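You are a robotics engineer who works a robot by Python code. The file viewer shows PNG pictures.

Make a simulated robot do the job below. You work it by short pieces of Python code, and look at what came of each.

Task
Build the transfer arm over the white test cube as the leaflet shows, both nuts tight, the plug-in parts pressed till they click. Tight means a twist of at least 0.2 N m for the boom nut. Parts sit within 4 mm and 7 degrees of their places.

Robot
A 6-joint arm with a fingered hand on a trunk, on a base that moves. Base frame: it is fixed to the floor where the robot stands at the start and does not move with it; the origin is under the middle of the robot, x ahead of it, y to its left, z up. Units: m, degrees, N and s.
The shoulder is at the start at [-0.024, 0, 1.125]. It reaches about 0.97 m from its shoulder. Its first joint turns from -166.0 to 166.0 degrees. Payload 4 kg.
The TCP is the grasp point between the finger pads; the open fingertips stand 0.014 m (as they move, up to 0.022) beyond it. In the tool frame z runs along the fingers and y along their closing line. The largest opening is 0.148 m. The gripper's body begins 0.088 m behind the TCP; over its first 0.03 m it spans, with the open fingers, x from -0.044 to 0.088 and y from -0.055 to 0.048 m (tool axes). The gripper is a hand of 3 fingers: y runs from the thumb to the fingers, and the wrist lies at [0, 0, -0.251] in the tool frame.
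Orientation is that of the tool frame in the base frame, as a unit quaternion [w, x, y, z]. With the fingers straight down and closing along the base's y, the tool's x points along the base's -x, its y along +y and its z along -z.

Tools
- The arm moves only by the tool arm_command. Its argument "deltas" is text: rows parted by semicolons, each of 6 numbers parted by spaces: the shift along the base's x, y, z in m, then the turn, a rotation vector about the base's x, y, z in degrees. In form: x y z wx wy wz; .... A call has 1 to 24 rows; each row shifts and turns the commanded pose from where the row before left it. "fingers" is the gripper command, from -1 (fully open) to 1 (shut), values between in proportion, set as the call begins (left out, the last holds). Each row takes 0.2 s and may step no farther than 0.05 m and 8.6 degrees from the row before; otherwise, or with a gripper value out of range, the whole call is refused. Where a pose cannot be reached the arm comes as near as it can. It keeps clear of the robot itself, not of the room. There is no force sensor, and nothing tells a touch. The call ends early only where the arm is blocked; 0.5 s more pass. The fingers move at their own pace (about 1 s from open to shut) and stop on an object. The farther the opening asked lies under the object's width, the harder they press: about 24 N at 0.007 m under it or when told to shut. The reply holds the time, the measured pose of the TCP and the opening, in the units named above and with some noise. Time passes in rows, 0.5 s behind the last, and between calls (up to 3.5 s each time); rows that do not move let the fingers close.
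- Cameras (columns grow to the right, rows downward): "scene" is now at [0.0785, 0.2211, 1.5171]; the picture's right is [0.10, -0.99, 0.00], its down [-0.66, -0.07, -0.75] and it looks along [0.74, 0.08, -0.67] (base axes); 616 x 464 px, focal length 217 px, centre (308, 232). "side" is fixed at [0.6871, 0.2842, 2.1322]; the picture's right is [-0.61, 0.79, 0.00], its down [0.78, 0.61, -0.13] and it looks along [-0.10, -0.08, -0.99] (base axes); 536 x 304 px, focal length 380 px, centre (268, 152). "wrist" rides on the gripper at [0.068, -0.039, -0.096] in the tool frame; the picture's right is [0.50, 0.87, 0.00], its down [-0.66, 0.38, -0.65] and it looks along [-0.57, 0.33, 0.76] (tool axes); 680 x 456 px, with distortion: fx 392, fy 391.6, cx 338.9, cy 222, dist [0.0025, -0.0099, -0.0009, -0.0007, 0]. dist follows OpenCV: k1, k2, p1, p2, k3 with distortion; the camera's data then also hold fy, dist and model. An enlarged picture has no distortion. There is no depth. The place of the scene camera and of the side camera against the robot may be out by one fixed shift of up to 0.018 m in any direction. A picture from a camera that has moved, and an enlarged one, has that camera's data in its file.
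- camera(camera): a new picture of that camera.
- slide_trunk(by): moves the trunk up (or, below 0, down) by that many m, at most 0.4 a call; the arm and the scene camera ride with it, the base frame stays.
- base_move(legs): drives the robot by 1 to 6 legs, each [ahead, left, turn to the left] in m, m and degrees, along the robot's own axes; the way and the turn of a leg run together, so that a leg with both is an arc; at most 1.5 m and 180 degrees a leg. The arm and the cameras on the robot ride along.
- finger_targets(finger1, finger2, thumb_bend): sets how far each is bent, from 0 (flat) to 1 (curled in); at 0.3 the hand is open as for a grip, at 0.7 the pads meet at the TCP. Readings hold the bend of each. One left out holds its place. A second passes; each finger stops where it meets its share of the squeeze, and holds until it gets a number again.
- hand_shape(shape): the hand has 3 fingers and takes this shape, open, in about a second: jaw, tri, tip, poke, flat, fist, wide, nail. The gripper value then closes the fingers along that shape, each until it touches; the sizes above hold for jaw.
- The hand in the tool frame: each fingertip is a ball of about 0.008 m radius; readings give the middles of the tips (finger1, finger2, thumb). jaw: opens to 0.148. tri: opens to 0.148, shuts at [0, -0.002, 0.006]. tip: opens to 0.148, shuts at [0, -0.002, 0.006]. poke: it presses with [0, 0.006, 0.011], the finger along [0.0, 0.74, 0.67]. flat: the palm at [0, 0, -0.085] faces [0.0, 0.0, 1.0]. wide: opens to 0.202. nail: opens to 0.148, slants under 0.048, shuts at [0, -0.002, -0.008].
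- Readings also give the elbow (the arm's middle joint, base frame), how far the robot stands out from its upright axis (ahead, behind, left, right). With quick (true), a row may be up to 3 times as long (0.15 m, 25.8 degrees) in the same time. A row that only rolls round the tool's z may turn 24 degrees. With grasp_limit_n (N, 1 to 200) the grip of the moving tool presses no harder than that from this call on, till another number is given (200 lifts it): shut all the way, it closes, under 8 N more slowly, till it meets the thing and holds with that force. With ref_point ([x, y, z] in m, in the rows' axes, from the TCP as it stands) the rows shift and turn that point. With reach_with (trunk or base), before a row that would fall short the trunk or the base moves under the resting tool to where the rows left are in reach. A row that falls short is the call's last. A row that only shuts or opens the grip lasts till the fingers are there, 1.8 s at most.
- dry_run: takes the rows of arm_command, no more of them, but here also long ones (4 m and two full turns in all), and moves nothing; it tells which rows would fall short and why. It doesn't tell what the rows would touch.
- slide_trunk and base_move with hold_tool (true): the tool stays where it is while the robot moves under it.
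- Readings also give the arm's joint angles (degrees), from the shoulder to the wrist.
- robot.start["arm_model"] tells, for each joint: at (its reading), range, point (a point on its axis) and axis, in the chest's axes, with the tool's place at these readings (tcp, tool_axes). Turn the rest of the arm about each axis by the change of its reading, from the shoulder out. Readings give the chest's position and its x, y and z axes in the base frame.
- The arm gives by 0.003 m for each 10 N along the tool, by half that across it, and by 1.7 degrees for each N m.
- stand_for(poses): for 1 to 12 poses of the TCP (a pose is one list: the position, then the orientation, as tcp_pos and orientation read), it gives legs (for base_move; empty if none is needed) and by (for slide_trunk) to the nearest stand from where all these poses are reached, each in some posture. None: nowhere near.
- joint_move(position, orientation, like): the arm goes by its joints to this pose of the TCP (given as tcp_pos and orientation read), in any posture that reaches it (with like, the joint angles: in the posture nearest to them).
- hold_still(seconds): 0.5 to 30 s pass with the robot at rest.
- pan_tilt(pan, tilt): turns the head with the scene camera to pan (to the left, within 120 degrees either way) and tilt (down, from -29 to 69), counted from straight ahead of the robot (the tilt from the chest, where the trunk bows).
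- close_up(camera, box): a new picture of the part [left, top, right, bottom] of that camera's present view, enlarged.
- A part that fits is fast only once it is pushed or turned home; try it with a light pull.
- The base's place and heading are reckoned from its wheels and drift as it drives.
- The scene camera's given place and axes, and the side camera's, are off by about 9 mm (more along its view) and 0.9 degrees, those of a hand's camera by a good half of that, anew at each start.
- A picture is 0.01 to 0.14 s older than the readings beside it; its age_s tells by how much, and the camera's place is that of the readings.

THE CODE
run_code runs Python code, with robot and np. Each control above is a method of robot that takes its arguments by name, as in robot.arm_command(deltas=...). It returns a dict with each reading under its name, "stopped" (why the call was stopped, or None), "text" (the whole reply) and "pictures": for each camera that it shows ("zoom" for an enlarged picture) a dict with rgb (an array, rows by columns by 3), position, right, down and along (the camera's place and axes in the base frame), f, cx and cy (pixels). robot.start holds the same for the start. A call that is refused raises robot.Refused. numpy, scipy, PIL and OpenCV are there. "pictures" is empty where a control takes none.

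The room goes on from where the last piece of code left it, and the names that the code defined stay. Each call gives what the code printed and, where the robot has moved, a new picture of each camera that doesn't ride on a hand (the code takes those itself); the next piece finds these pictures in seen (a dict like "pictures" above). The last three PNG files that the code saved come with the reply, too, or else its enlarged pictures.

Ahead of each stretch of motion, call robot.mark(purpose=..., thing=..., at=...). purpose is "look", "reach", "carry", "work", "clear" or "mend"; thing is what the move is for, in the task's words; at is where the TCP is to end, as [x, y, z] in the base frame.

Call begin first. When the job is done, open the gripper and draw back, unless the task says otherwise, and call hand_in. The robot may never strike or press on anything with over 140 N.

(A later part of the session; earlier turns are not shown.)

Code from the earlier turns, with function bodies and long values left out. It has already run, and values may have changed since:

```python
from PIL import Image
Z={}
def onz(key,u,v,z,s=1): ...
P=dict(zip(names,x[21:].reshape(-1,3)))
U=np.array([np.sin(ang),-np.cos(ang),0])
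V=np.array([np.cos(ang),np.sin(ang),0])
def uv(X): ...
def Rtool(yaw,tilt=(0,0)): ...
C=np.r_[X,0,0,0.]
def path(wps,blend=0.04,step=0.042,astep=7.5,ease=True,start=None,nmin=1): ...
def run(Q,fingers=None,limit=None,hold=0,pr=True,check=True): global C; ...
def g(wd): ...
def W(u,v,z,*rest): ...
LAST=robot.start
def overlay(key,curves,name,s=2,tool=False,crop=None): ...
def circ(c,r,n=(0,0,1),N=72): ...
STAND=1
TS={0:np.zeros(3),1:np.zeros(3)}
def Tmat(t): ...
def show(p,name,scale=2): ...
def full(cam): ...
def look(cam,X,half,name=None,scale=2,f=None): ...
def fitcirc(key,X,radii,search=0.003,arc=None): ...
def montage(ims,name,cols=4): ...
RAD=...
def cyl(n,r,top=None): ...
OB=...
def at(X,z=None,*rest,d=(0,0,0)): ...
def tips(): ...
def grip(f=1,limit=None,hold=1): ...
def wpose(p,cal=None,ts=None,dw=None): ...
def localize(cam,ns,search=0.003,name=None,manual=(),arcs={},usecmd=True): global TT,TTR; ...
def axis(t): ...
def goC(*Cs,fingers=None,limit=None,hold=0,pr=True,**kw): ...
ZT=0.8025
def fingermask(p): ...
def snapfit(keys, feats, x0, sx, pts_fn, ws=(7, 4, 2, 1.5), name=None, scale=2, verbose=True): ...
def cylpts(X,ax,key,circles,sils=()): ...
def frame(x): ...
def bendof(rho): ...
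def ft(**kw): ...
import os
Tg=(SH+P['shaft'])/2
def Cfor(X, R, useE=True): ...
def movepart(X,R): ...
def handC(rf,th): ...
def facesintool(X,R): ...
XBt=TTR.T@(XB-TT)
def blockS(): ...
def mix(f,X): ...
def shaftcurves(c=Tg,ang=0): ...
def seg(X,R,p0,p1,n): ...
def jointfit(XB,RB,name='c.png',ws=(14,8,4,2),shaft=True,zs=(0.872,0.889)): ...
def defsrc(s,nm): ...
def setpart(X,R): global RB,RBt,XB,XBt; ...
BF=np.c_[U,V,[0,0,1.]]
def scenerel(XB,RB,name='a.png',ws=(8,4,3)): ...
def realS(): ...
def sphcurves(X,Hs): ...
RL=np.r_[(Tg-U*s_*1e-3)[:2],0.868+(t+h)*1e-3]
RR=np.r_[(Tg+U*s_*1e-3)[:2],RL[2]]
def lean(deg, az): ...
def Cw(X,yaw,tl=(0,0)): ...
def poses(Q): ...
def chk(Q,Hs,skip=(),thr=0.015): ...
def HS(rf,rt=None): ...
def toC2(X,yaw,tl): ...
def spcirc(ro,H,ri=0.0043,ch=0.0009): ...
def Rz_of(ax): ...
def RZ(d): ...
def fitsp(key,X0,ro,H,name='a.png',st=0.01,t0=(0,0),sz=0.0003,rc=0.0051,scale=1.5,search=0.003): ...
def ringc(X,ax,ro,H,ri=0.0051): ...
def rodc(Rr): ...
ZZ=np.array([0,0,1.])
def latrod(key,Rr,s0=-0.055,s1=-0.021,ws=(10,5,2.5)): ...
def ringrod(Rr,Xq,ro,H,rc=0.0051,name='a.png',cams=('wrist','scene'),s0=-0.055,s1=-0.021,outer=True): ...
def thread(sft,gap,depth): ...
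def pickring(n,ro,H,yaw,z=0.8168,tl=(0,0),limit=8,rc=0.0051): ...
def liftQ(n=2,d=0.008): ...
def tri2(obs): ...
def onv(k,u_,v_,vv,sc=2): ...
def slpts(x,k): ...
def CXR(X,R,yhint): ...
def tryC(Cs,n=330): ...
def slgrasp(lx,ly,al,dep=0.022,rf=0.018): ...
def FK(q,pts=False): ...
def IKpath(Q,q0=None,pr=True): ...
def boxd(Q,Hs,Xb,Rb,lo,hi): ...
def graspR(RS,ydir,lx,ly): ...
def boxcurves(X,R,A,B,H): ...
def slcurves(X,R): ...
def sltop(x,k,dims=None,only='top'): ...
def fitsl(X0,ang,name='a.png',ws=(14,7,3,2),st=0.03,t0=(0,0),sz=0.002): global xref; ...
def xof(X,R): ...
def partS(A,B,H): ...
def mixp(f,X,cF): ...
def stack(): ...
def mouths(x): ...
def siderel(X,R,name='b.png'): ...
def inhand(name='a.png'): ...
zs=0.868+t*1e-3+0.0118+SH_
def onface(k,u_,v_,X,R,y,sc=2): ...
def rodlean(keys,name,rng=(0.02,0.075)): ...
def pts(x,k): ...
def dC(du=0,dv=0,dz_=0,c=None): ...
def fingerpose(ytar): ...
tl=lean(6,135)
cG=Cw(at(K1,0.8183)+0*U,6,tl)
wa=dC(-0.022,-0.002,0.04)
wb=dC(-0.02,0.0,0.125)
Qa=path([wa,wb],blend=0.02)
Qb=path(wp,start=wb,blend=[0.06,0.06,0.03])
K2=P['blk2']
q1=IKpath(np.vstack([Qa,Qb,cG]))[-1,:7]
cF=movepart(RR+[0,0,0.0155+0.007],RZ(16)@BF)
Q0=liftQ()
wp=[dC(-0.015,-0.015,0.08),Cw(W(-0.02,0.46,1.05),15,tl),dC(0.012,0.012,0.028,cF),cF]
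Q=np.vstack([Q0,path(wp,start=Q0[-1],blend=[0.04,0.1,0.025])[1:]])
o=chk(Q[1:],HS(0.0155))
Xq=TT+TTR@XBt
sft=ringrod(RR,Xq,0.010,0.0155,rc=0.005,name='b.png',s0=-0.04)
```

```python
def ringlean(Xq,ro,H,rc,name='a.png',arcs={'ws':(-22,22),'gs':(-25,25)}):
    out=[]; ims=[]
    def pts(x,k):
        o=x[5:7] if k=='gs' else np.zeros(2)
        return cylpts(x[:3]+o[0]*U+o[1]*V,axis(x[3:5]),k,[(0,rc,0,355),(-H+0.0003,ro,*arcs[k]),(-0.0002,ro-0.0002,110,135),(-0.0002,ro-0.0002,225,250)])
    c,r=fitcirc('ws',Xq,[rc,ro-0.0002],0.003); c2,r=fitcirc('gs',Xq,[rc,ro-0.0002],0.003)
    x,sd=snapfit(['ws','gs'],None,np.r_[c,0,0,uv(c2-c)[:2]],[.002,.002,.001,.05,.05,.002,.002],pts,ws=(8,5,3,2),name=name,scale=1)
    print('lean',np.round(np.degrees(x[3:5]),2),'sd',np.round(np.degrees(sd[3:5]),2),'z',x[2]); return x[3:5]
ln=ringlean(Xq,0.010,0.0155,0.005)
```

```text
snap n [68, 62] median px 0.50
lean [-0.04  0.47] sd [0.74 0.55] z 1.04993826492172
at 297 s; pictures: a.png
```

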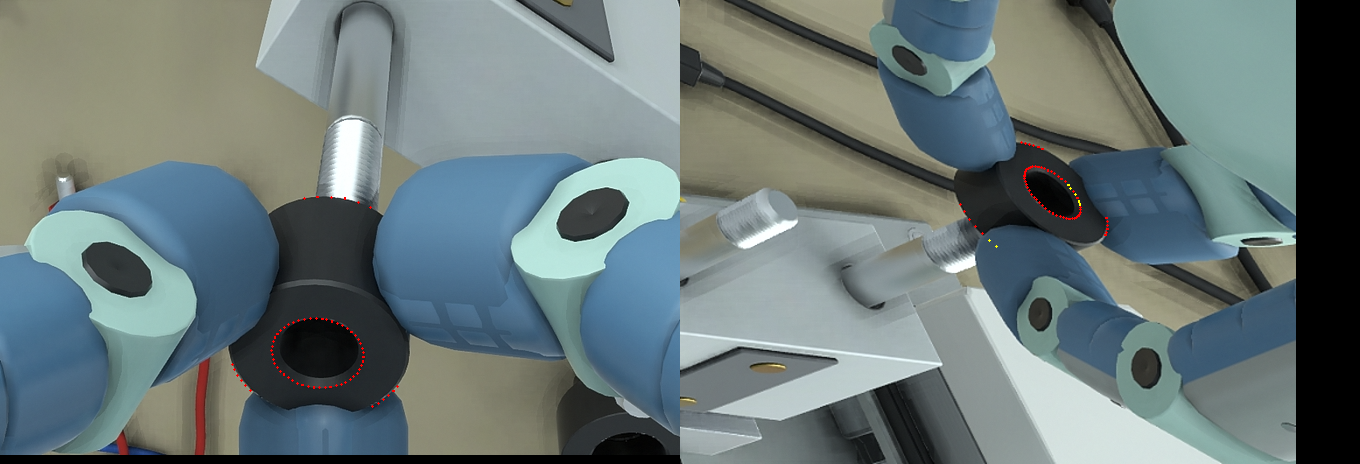

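```python
def ringcheck(ro,H,rc,name='a.png'):
    localize('wrist',[]); Xq=TT+TTR@XBt
    Z['ws']=look('wrist',Xq-[0,0,0.005],0.025); Z['gs']=look('scene',Xq-[0,0,0.005],0.03)
    ims=[]
    for k in ('ws','gs'):
        overlay(k,ringc(Xq,ZZ,ro,H,rc)[:1],'t.png',1); ims.append(Image.open('t.png').copy())
    os.remove('t.png'); montage(ims,name,2); return Xq
import os
run(thread(sft,0.0075,0.025)); tips(); Xq=ringcheck(0.010,0.0155,0.005); print(Xq[2]-0.0155-zs)
```

```text
t=298.9 tcp [0.2999 0.231  1.0171] err mm [ 2.94 -2.37  1.33] yaw 21.77 (21.57) tilt [-1.08 -5.83] w 0.0167 stop None
tips r [14.6 14.7 14.9] z [7.  5.8 5.3] centre [-0.05 -0.16] R-8 6.75 bend [0.66, 0.66, 0.65]
 resid [0. 0. 0. 0. 0. 0.]
 true tcp uvz [-0.1085  0.3602  1.0169] yaw 22.06 tilt [-1.05 -5.84] true-cmd [ 2.6  -2.42  1.17]
0.02766816227099067
at 299 s; pictures: scene, side, a.png
```

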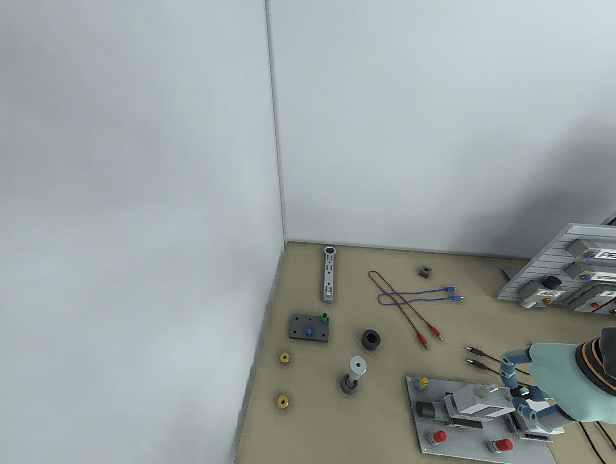

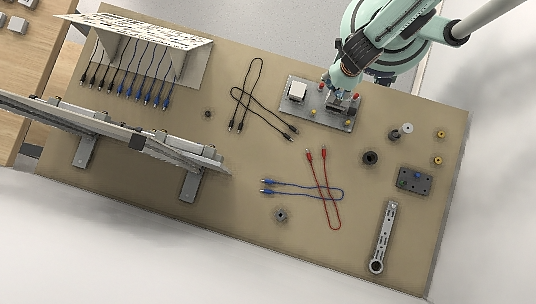

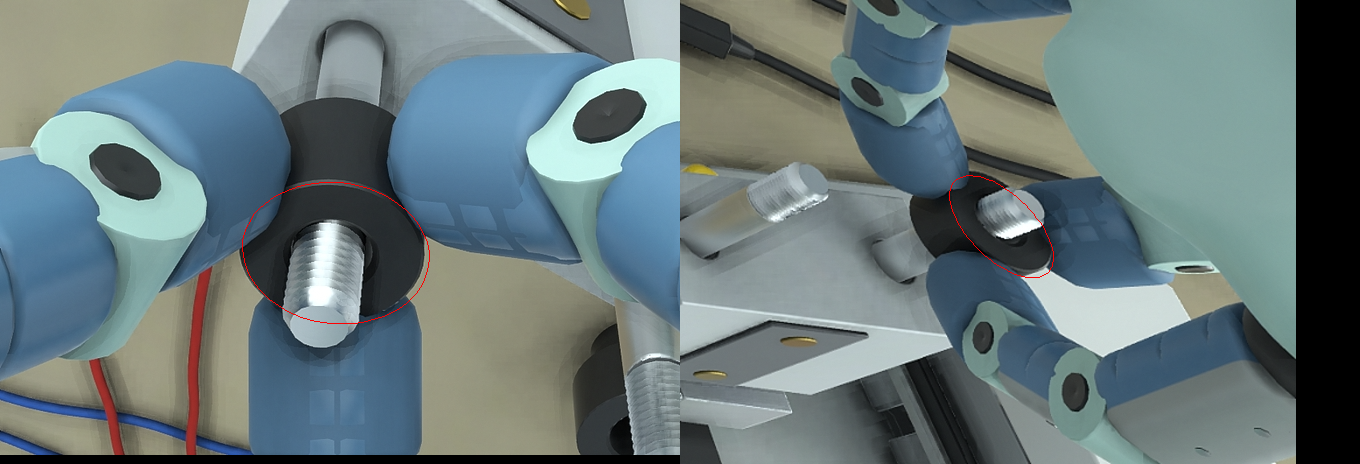

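```python
goC(dC(0,0,-0.026),step=0.011); tips()
cU=dC(0,0,0.062)
robot.mark(purpose='clear',thing='black spacer',at=[float(x) for x in cU[:3]])
grip(g(0.030),None,1)
Z['gs']=look('scene',at(Tg,0.99),0.05,'b.png',1.5)
cL=Cw(at(K2,0.84),20); wp=[cU,Cw(W(0.1,0.43,1.03),20),Cw(at(K2,0.90),20),cL]
Q=path(wp,blend=[0.012,0.1,0.04]); o=chk(Q[1:],HS(0.023)); assert min(o.values())>5
robot.mark(purpose='reach',thing='black spacer',at=[float(x) for x in Cw(at(K2,0.8175),20)[:3]])
run(Q); print(LAST['joint angles'])
L,ims=localize('wrist',['blk2'],name='l.png',search=0.004)
Z['gs']=look('scene',at(Tg,0.99),0.05,'c.png',1.5)
```

```text
t=300.0 tcp [0.2998 0.2307 0.9926] err mm [ 2.88 -2.62  2.83] yaw 21.82 (21.57) tilt [-1.07 -5.83] w 0.0167 stop None
tips r [14.6 14.7 14.9] z [7.  5.8 5.3] centre [-0.05 -0.16] R-8 6.75 bend [0.66, 0.66, 0.65]
t=301.0 tcp [0.2998 0.2304 0.9926] err mm [ 2.91 -2.95  2.83] yaw 21.82 (21.57) tilt [-1.09 -5.85] w 0.0314 stop None
tips r [22.1 22.8 22.8] z [5.6 5.7 4.6] centre [-0.41 -0.26] R-8 14.56 bend [0.62, 0.62, 0.61]
15 rows; near {'blk2': 12.4, 'rodR': 9.6}
t=304.6 tcp [ 0.5879 -0.0824  0.8389] err mm [ 3.49 -0.83  0.07] yaw 20.06 (19.96) tilt [ 0.29 -0.35] w 0.0314 stop None
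[51.7, 56.8, 0.0, 53.8, 8.8, 63.5, -145.0]
  blk2 [0.02 0.92] r [4.96 9.66]
 resid [ 0.8  0.1  0.  -0.1  0.3  0.   0.3  0.1]
 true tcp uvz [0.2861 0.5194 0.8392] yaw 20.36 tilt [ 0.32 -0.33] true-cmd [ 2.55 -1.33  0.33]
at 305 s; pictures: scene, side, b.png, l.png, c.png
```

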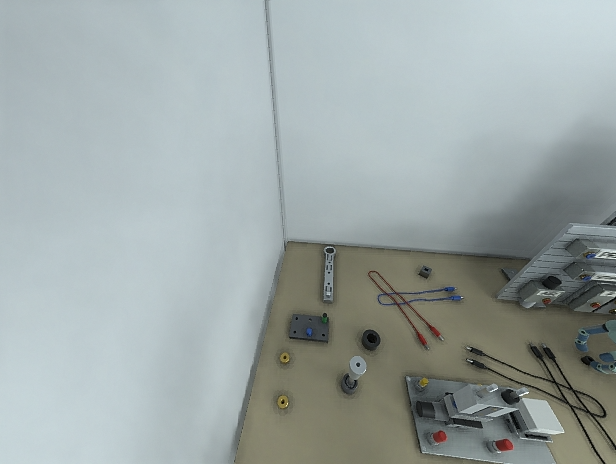

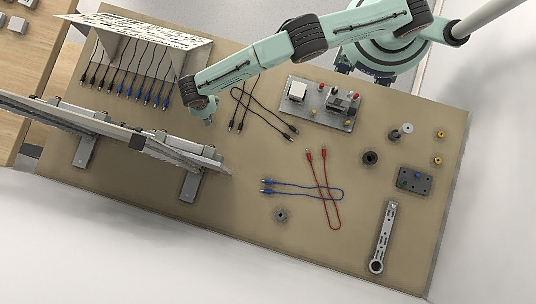

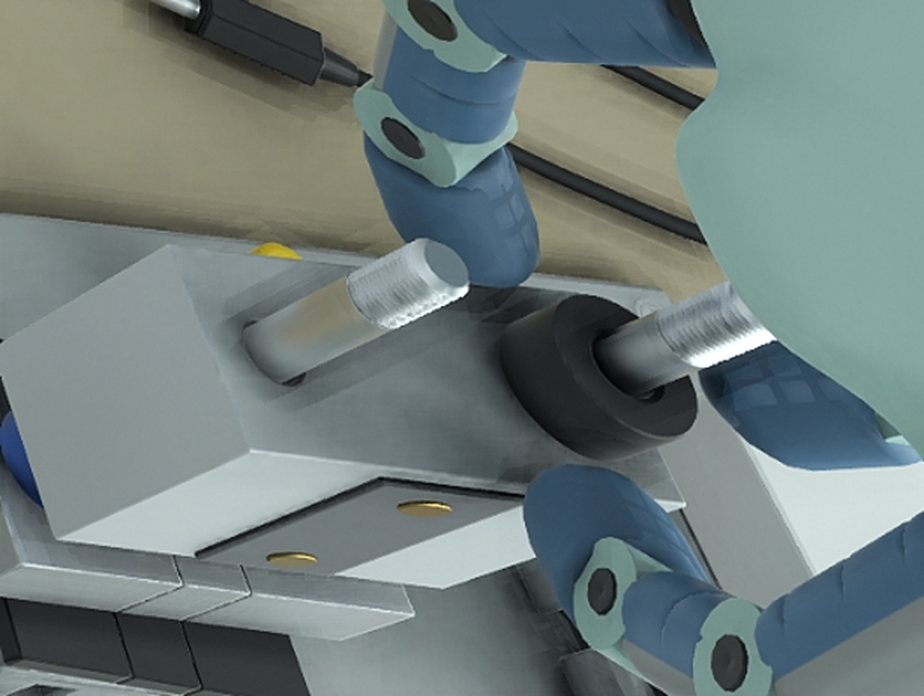

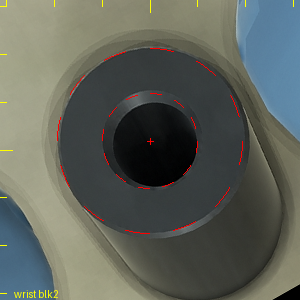

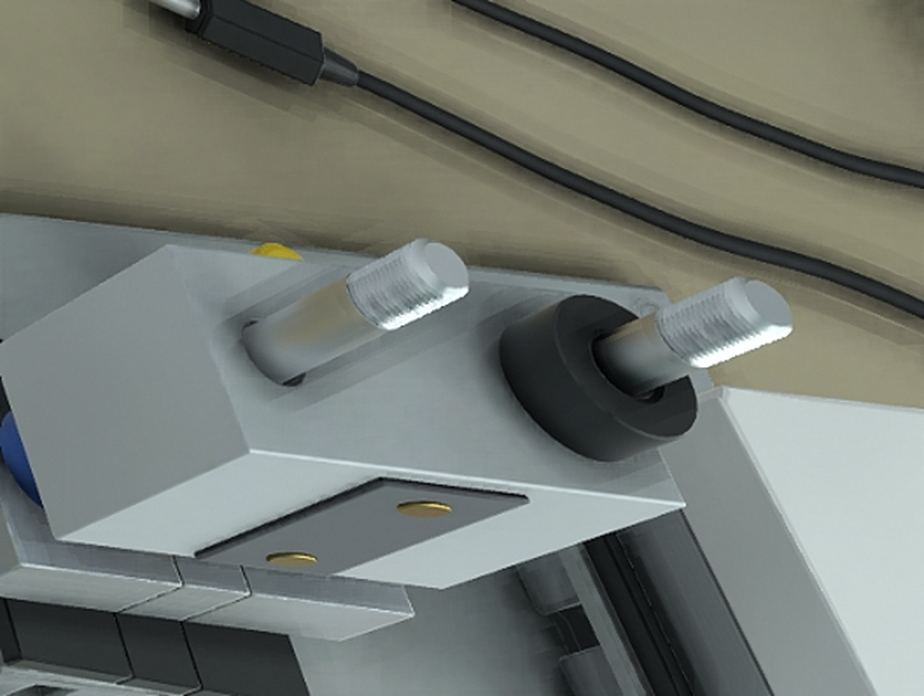

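```python
Z['bm_s']=look('scene',W(-0.424,0.745,0.82),0.1); Z['bm_d']=look('side',W(-0.424,0.745,0.82),0.14); Z['nt_s']=look('scene',P['nut1'],0.02); Z['nt_s2']=look('scene',P['nut2'],0.02)
show('bm_s','c.png',2)
pickring('blk2',0.010,0.0155,20,z=0.818,rc=0.005)
cF=movepart(RL+[0,0,0.0155+0.007],RZ(33)@BF); print(cF)
Q0=liftQ(); wp=[dC(-0.01,-0.005,0.08),Cw(W(0.06,0.43,1.06),38),dC(0.02,0.005,0.03,cF),cF]
Q=np.vstack([Q0,path(wp,start=Q0[-1],blend=[0.04,0.1,0.025])[1:]]); o=chk(Q[1:],HS(0.0155)); assert min(o.values())>5
OB['blkR']=cyl('rodR',0.01,zs+0.0155); chk(np.array([cF,cF-[0,0,0.057,0,0,0]]),HS(0.023),thr=0.03); IKpath(np.vstack([Q,cF-[0,0,0.06,0,0,0]]))
robot.mark(purpose='carry',thing='black spacer',at=[float(cF[0]),float(cF[1]),float(cF[2]-0.059)])
run(Q); tips(); localize('wrist',[]); Xq=TT+TTR@XBt; print(uv(Xq-RL))
sft=ringrod(RL,Xq,0.010,0.0155,rc=0.005,name='b.png',s0=-0.04)
```

```text
t=305.7 tcp [ 0.5874 -0.086   0.8196] err mm [ 3.15 -3.65  1.89] yaw 20.01 (19.89) tilt [-0.01  0.03] w 0.0314 stop None
t=307.1 tcp [ 0.5874 -0.0861  0.82  ] err mm [ 3.1  -3.69  2.29] yaw 20.01 (19.89) tilt [-0.03  0.01] w 0.0169 stop None
tips r [15.3 14.9 15. ] z [5.2 4.7 4.3] centre [0.22 0.06] R-8 7.07 bend [0.66, 0.67, 0.65]
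 resid [0. 0. 0. 0. 0. 0.]
 true tcp uvz [0.2883 0.5187 0.8188] yaw 20.29 tilt [-0.03  0.01] true-cmd [ 2.81 -2.76  1.16]
 coarse [0.2877 0.5192 0.818 ] [5.04 9.86]
 snap n [71] median px 0.37
 pose uvz [0.2884 0.5182 0.8197] lean [ 0.   -0.94] sd [0.16 0.21 0.35] [0.47 0.48] in tool [ 0.53 -0.08 -0.83]
[ 0.2824  0.2796  1.0472 52.8871 -0.3219  0.0089]
17 rows; near {'rodL': 11.9, 'table': 10.7}
1 rows; near {'rodL': 10.8, 'rodR': 11.5, 'slideB': 3.4, 'blkR': 8.4}
 min [  19.  -20.   54.    3.   47. -157.] max [  52.   58.  139.    8.   66. -144.    0.] end [  19.  -15.  139.    4.   47. -144.]
t=311.1 tcp [0.2853 0.2785 1.0473] err mm [ 2.88 -1.18  0.12] yaw 52.91 (52.89) tilt [-0.08  0.07] w 0.017 stop None
tips r [15.3 14.9 15. ] z [5.2 4.7 4.3] centre [0.22 0.06] R-8 7.07 bend [0.67, 0.66, 0.65]
 resid [ 0.  0. -0.  0.  0.  0.]
 true tcp uvz [-0.1576  0.3633  1.0477] yaw 53.20 tilt [-0.08  0.07] true-cmd [ 2.82 -1.56  0.51]
[-0.0011  0.0004  0.0219]
wrist n [-0.44 -0.9 ] rod lat 0.15 ring uv [-1.79  1.09] rel -0.35 [5.12 9.6 ]
scene n [-0.4   0.92] rod lat -0.13 ring uv [-2.62  1.66] rel 2.70 [5.04 9.6 ]
offset u,v mm [-2.77  1.73]
at 311 s; pictures: scene, side, c.png, a.png, b.png
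```

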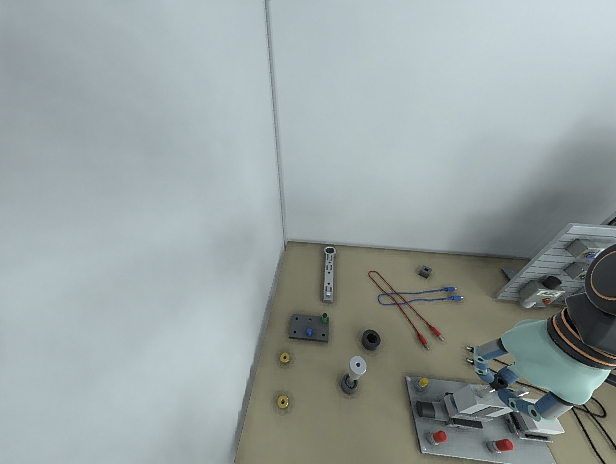

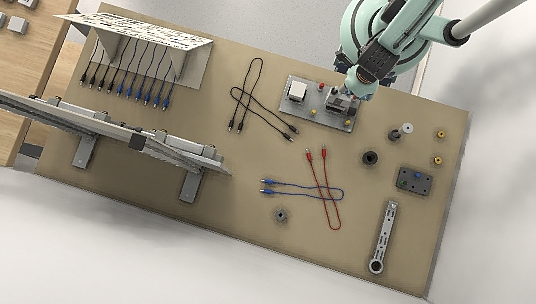

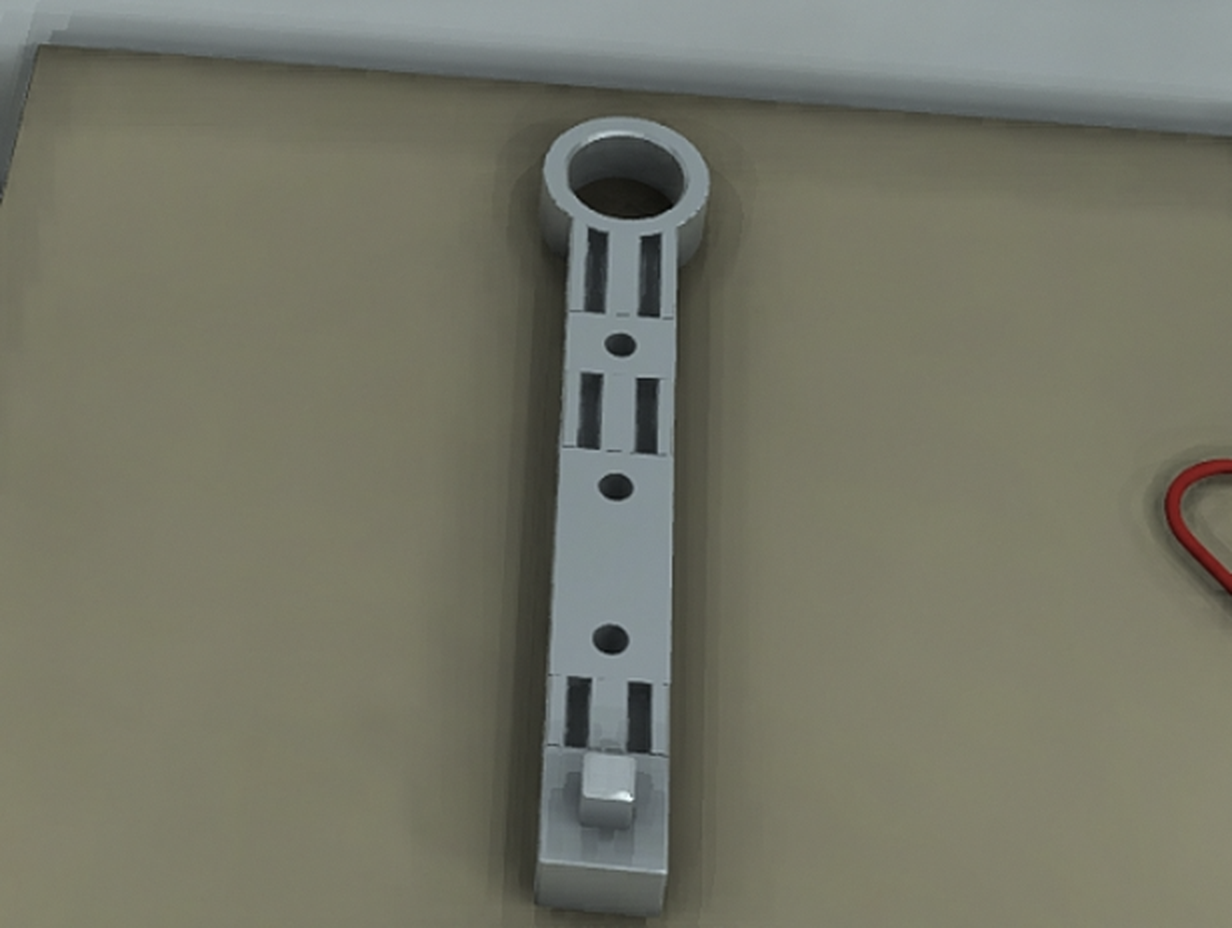

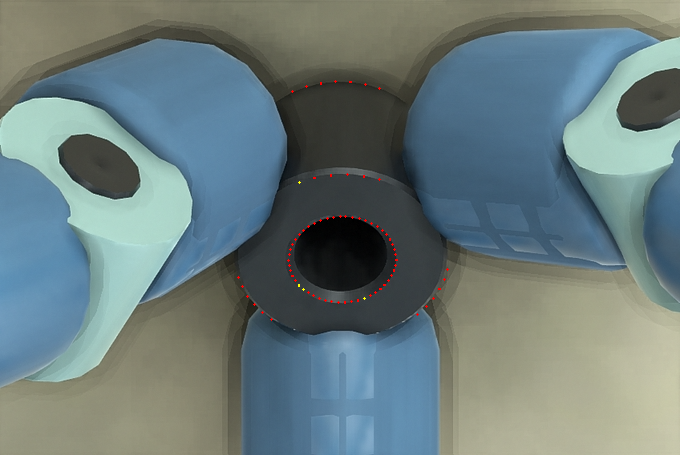

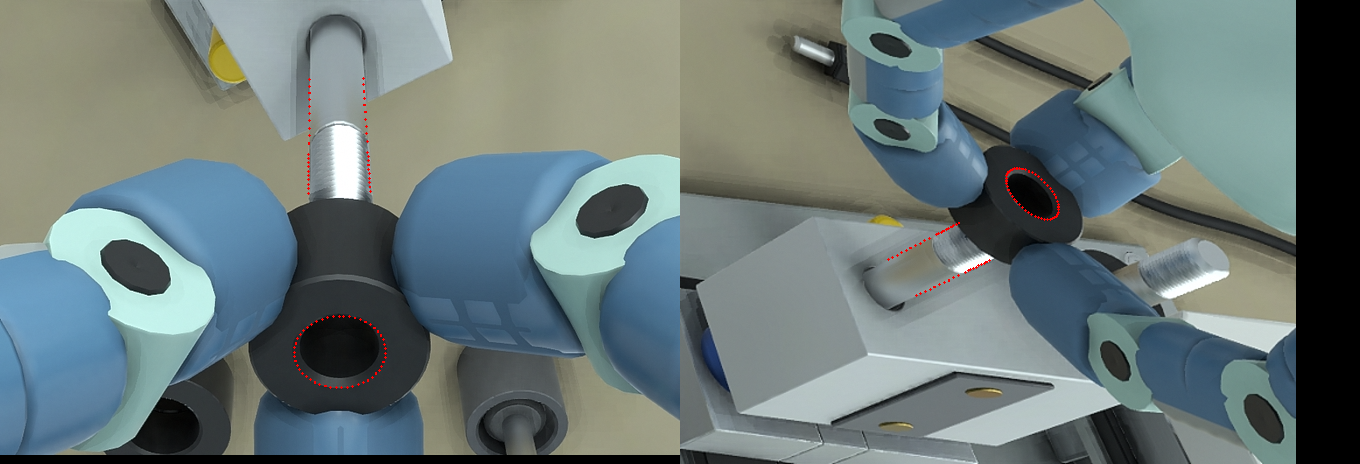

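```python
run(thread(sft*0.92,0.0075,0.025)); tips(); Xq=ringcheck(0.010,0.0155,0.005); print(Xq[2]-0.0155-zs)
# boom model from the stored pictures
BO=(P['h1']+P['h2'])/2; BO[2]=0.823
for nm,pt in dict(fl=(540,860),fr=(667,868),l2=(569,226),r2=(679,232),pegfl=(581,797),pegfr=(635,800),pegbl=(583,755)).items(): print(nm,uv(onz('bm_s',*pt,0.823 if 'peg' not in nm else 0.8355,2)))
print(uv(onz('bm_s',535,905,ZT,2)),uv(onz('bm_s',661,915,ZT,2)))
montage([Image.fromarray(Z[k]['rgb']) for k in ('nt_s','nt_s2')],'b.png',2)
```

```text
t=313.2 tcp [0.2846 0.2737 1.0167] err mm [ 2.73 -3.    2.05] yaw 52.82 (52.89) tilt [ 0.01 -0.  ] w 0.0176 stop None
tips r [15.3 15.7 15. ] z [5.2 6.3 4.3] centre [-0.23  0.36] R-8 7.36 bend [0.67, 0.66, 0.65]
 resid [0. 0. 0. 0. 0. 0.]
 true tcp uvz [-0.1544  0.361   1.0161] yaw 53.11 tilt [0.01 0.  ] true-cmd [ 2.4 -2.5  1.4]
0.026944540655056803
fl [-0.4391  0.6234  0.823 ]
fr [-0.4096  0.6244  0.823 ]
l2 [-0.4393  0.8265  0.823 ]
r2 [-0.4082  0.8276  0.823 ]
pegfl [-0.4307  0.6331  0.8355]
pegfr [-0.4182  0.6336  0.8355]
pegbl [-0.4306  0.6444  0.8355]
[-0.439   0.6242  0.8025] [-0.4092  0.6246  0.8025]
at 313 s; pictures: scene, side, a.png, b.png
```

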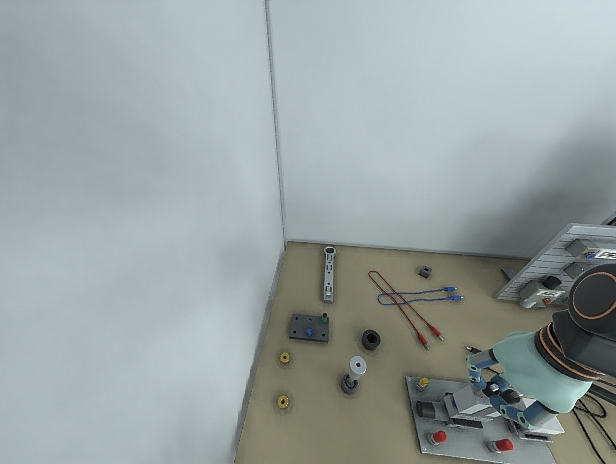

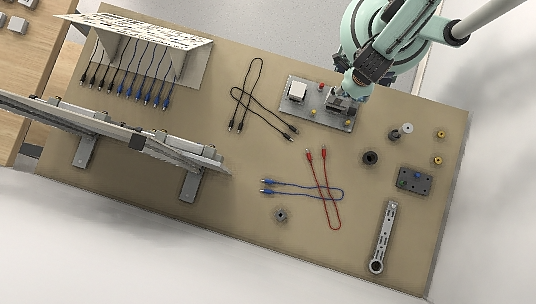

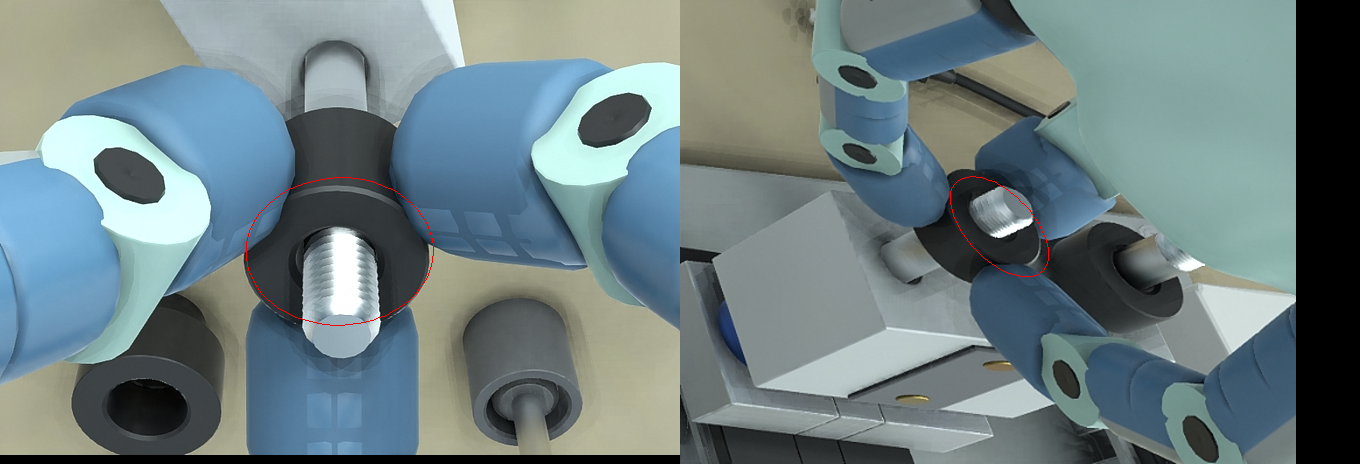

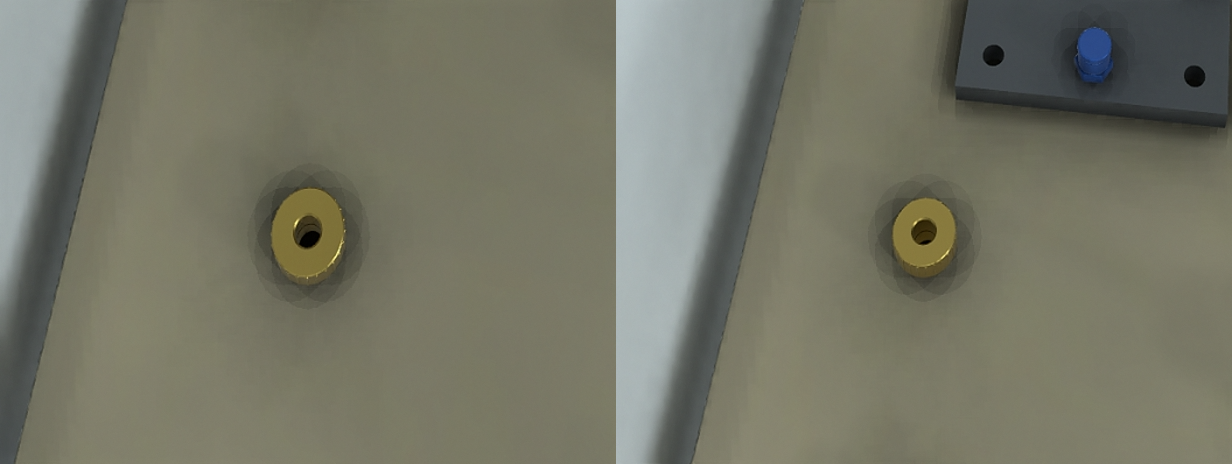

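```python
goC(dC(0,0,-0.0262),step=0.011); tips()
cU=dC(0,0,0.062)
robot.mark(purpose='clear',thing='black spacer',at=[float(x) for x in cU[:3]])
ft(finger1=bendof(0.0208),finger2=bendof(0.0208),thumb_bend=bendof(0.046))
OB['blkL']=cyl('rodL',0.01,zs+0.0155)
Z['gs']=look('scene',at(Tg,0.99),0.05,'b.png',1.5)
BW=0.0148; BH=0.0205
XGb=W(-0.4239-BW-0.0078+0.0104,0.738,0.818)
cL=Cw(at(np.array(XGb)-U*0.006,0.846),20.8); wp=[cU,Cw(W(-0.27,0.52,1.04),38),Cw(at(np.array(XGb)-U*0.006,0.91),20.8),cL]
Q=path(wp,blend=[0.012,0.1,0.04]); o=chk(Q[1:],HS(0.021,0.046)); IKpath(Q); assert min(o.values())>5
robot.mark(purpose='reach',thing='boom',at=[float(x) for x in Cw(XGb,20.8)[:3]])
run(Q,limit=200); tips(); print(LAST['joint angles'])
L,ims=localize('wrist',['h1','h2','h3'],name='l.png'); show(full('wrist'),'a.png',2)
```

```text
t=314.3 tcp [0.2849 0.2746 0.9908] err mm [ 3.05 -2.1   2.34] yaw 52.83 (52.89) tilt [0.01 0.04] w 0.0176 stop None
tips r [15.3 15.7 15. ] z [5.  6.3 4.3] centre [-0.23  0.35] R-8 7.35 bend [0.67, 0.66, 0.65]
t=315.6 tcp [0.2835 0.2753 0.9901] err mm [ 1.68 -1.41  1.62] yaw 52.81 (52.89) tilt [0.07 0.04] w 0.0308 stop None
tips r [20.8 20.7 31.4] z [6.2 4.7 6.3] centre [-0.03 -6.72] R-8 16.68 bend [0.63, 0.63, 0.57]
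16 rows; near {'boom': 14.3, 'rodL': 7.5, 'rodR': 12.2, 'blkR': 12.1, 'blkL': 8.8}
 min [ -18.  -20.   55.   -3.   47. -145.] max [ 20.  52. 139.   4.  67. -71.   0.] end [-18.  52.  56.  -3.  63. -71.]
t=319.4 tcp [0.5367 0.6771 0.8434] err mm [ 2.67 -0.91 -1.42] yaw 21.09 (20.76) tilt [-0.12 -0.07] w 0.045 stop None
tips r [20.8 20.7 47.4] z [6.2 4.7 6. ] centre [ -0.16 -15.82] R-8 23.58 bend [0.63, 0.63, 0.49]
[-18.1, 52.4, 0.0, 55.3, -3.5, 63.1, -71.4]
  h1 [-0.47  0.47] r [4.4]
  h2 [-0.46 -0.02] r [4.36]
  h3 [-0.41 -0.77] r [4.06]
 resid [-0.1  0.7 -0.7 -0.4 -0.1 -0.1  0.1 -0.2  0.1 -0.1 -0.2  0.6]
 true tcp uvz [-0.4425  0.7381  0.8447] yaw 21.38 tilt [-0.1  -0.11] true-cmd [ 2.33 -1.78 -0.14]
at 319 s; pictures: scene, side, b.png, l.png, a.png
```

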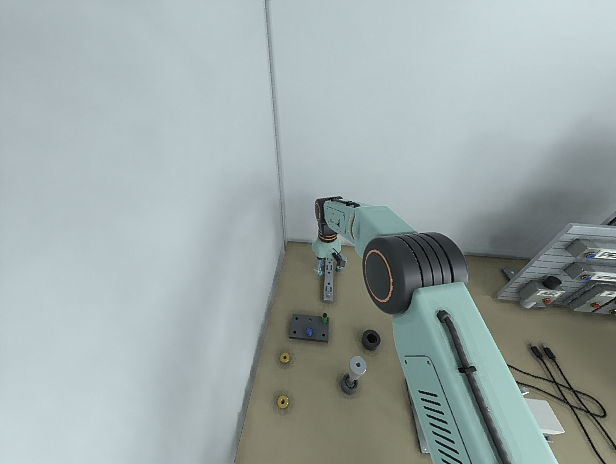

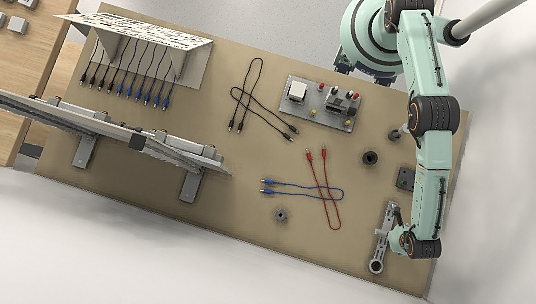

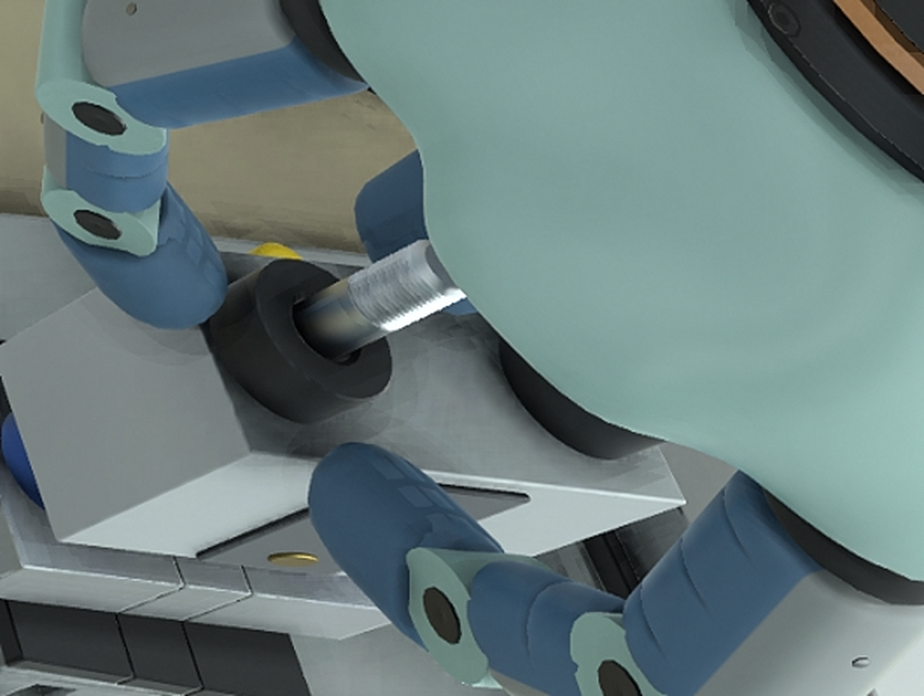

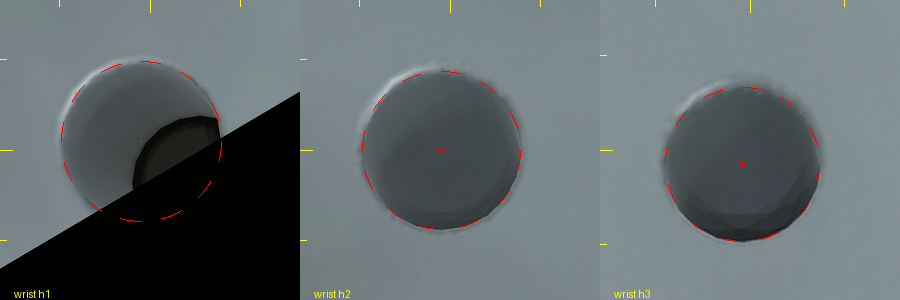

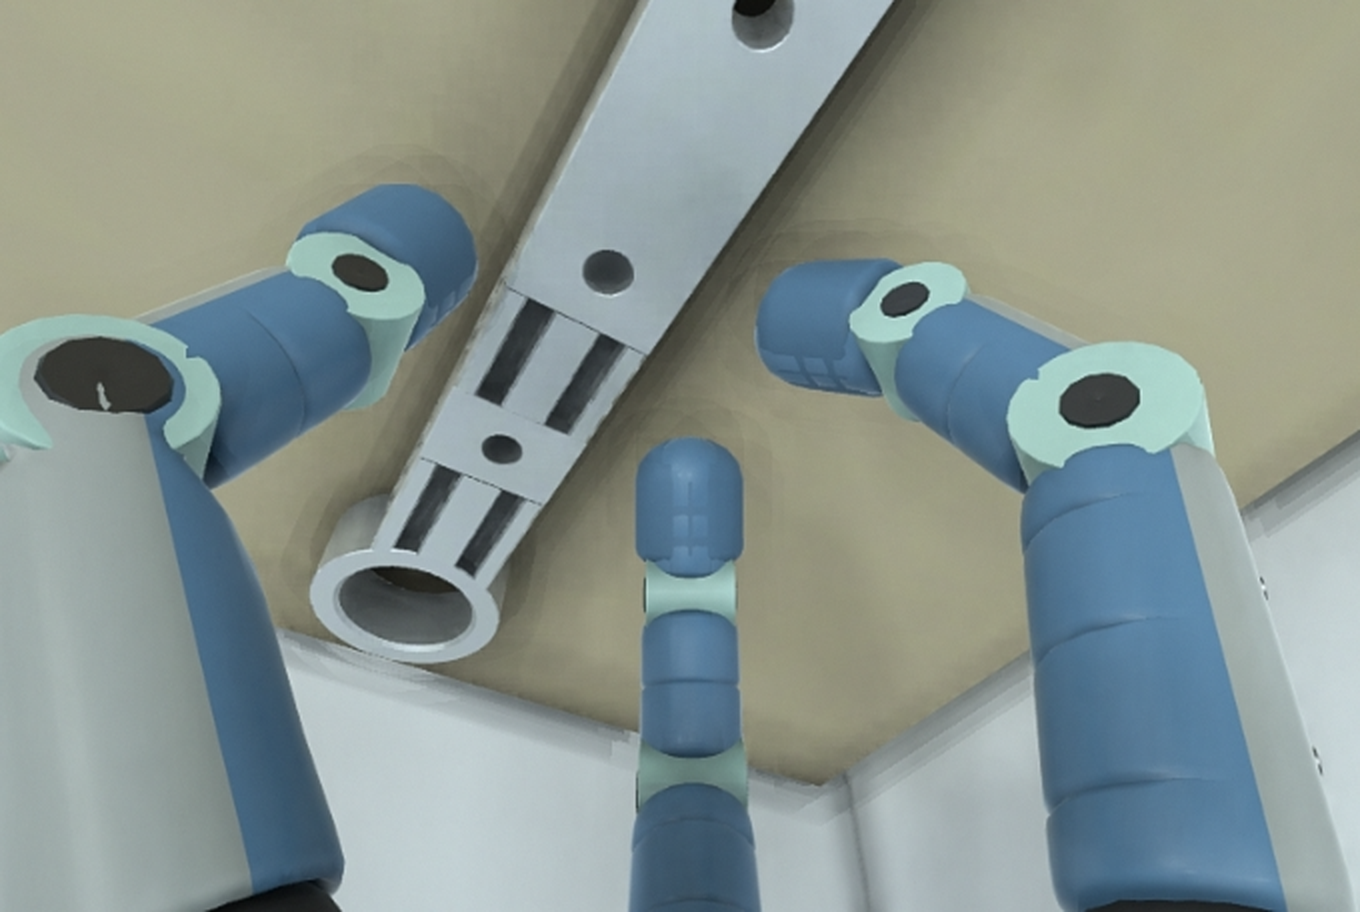

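```python
BX={'h1':-0.02392,'h2':0.02392,'h3':0.0729,'ring':0.1378,'peg':-0.0722}
def boompts(x,k,spec=None):
    R=frame(x); X=x[:3]; L=[]; ax=R[:,2]; o=R.T@(wpose(Z[k])[0]-X)
    for sy in (-1,1):
        for x0_,x1_,n in (spec or {}).get('edges',[(-20,30,12),(62,84,6)]): L.append(seg(X,R,(x0_,sy*BW*1e3,0),(x1_,sy*BW*1e3,0),n))
    for n_,r in (spec or {}).get('circ',[('h2',0.0044),('h3',0.0041),('ring',0.0171)]): L.append(circ(X+R[:,0]*BX[n_],r,ax)[::2])
    L+=cylpts(X+R[:,0]*BX['ring'],ax,k,[(-0.0003,0.0239,*(spec or {}).get('arc',(70,290)))])
    return L
def fitboom(x0,keys=('gz',),name='a.png',ws=(10,5,3,2),st=0.02,sz=0.001,spec=None,scale=2):
    for k in keys: Z[k]['_m']=fingermask(Z[k])
    x,sd=snapfit(list(keys),None,x0,[.003,.003,sz,.03,st,st],lambda x,k:boompts(x,k,spec),ws=ws,name=name,scale=scale)
    print('boom uvz',uv(x[:3]),'ang %.2f'%np.degrees(x[3]),'lean',np.round(np.degrees(x[4:]),2),'sd',np.round(sd[:3]*1e3,2),np.round(np.degrees(sd[3:]),2)); return x
Z['gz']=full('wrist'); xb=fitboom(np.r_[BO,np.radians(89.8),0,0],st=0.002,sz=0.0003,name='b.png')
Rb=frame(xb); Xg=xb[:3]+Rb@[0.027,BW+0.0078-0.0104,0]; Xg[2]=0.818; Rg=Tmat(TS[STAND])@Rtool(20.8+np.degrees(xb[3])-90)
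cG=Cfor(Xg,Rg); cN=Cfor(Xg+Rb[:,1]*0.004,Rg); print(cG-C)
goC(cN+[0,0,0.003,0,0,0],cG,step=0.012,blend=0.005)
ft(thumb_bend=bendof(0.023)); print(LAST['fingertips']); localize('wrist',[])
T=np.array(LAST['fingertips']); yc=(T[:2,1].mean()-6e-3+T[2,1]+4.2e-3)/2
x0=xb.copy(); x0[:3]+=Rb[:,1]*((TT+TTR@[0,yc,0]-xb[:3])@Rb[:,1]); print('moved',uv(x0[:3]-xb[:3]))
Z['gz']=full('wrist'); xb=fitboom(x0,st=0.005,sz=0.0005,ws=(14,8,4,2)); facesintool(xb[:3],frame(xb))
```

```text
snap n [177] median px 0.25
boom uvz [-0.4239  0.7107  0.823 ] ang 89.79 lean [0.   0.12] sd [0.18 0.16 0.32] [0.1  0.12 0.16]
[ 0.002  -0.0062 -0.0267 -0.5072  0.0978  0.1051]
t=320.7 tcp [0.5363 0.67   0.8185] err mm [ 0.22 -1.8   0.34] yaw 20.62 (20.26) tilt [0.44 0.1 ] w 0.0453 stop None
t=322.0 tcp [0.5364 0.6702 0.8186] err mm [ 0.38 -1.61  0.42] yaw 20.59 (20.26) tilt [0.45 0.01] w 0.0293 stop None
tips r [23.2 22.5 25.9] z [6.3 5.4 7.2] centre [ 0.47 -1.89] R-8 16.03 bend [0.62, 0.62, 0.61]
[[0.0185, 0.014, 0.0063], [-0.0179, 0.0136, 0.0054], [-0.0005, -0.0259, 0.0072]]
 resid [0. 0. 0. 0. 0. 0.]
 true tcp uvz [-0.4361  0.7369  0.8189] yaw 20.88 tilt [0.45 0.02] true-cmd [ 1.52 -2.01  0.72]
moved [-0.0053  0.      0.    ]
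 snap n [155] median px 0.23
boom uvz [-0.4303  0.7107  0.8231] ang 90.12 lean [0.04 0.5 ] sd [0.25 0.26 0.46] [0.11 0.29 0.17]
tips in block [[7.8, 19.8, -10.5], [44.2, 19.3, -9.2], [26.8, -20.1, -11.4]] wrist dir [-0.011 -0.007  1.   ]
at 322 s; pictures: scene, side, b.png, a.png
```

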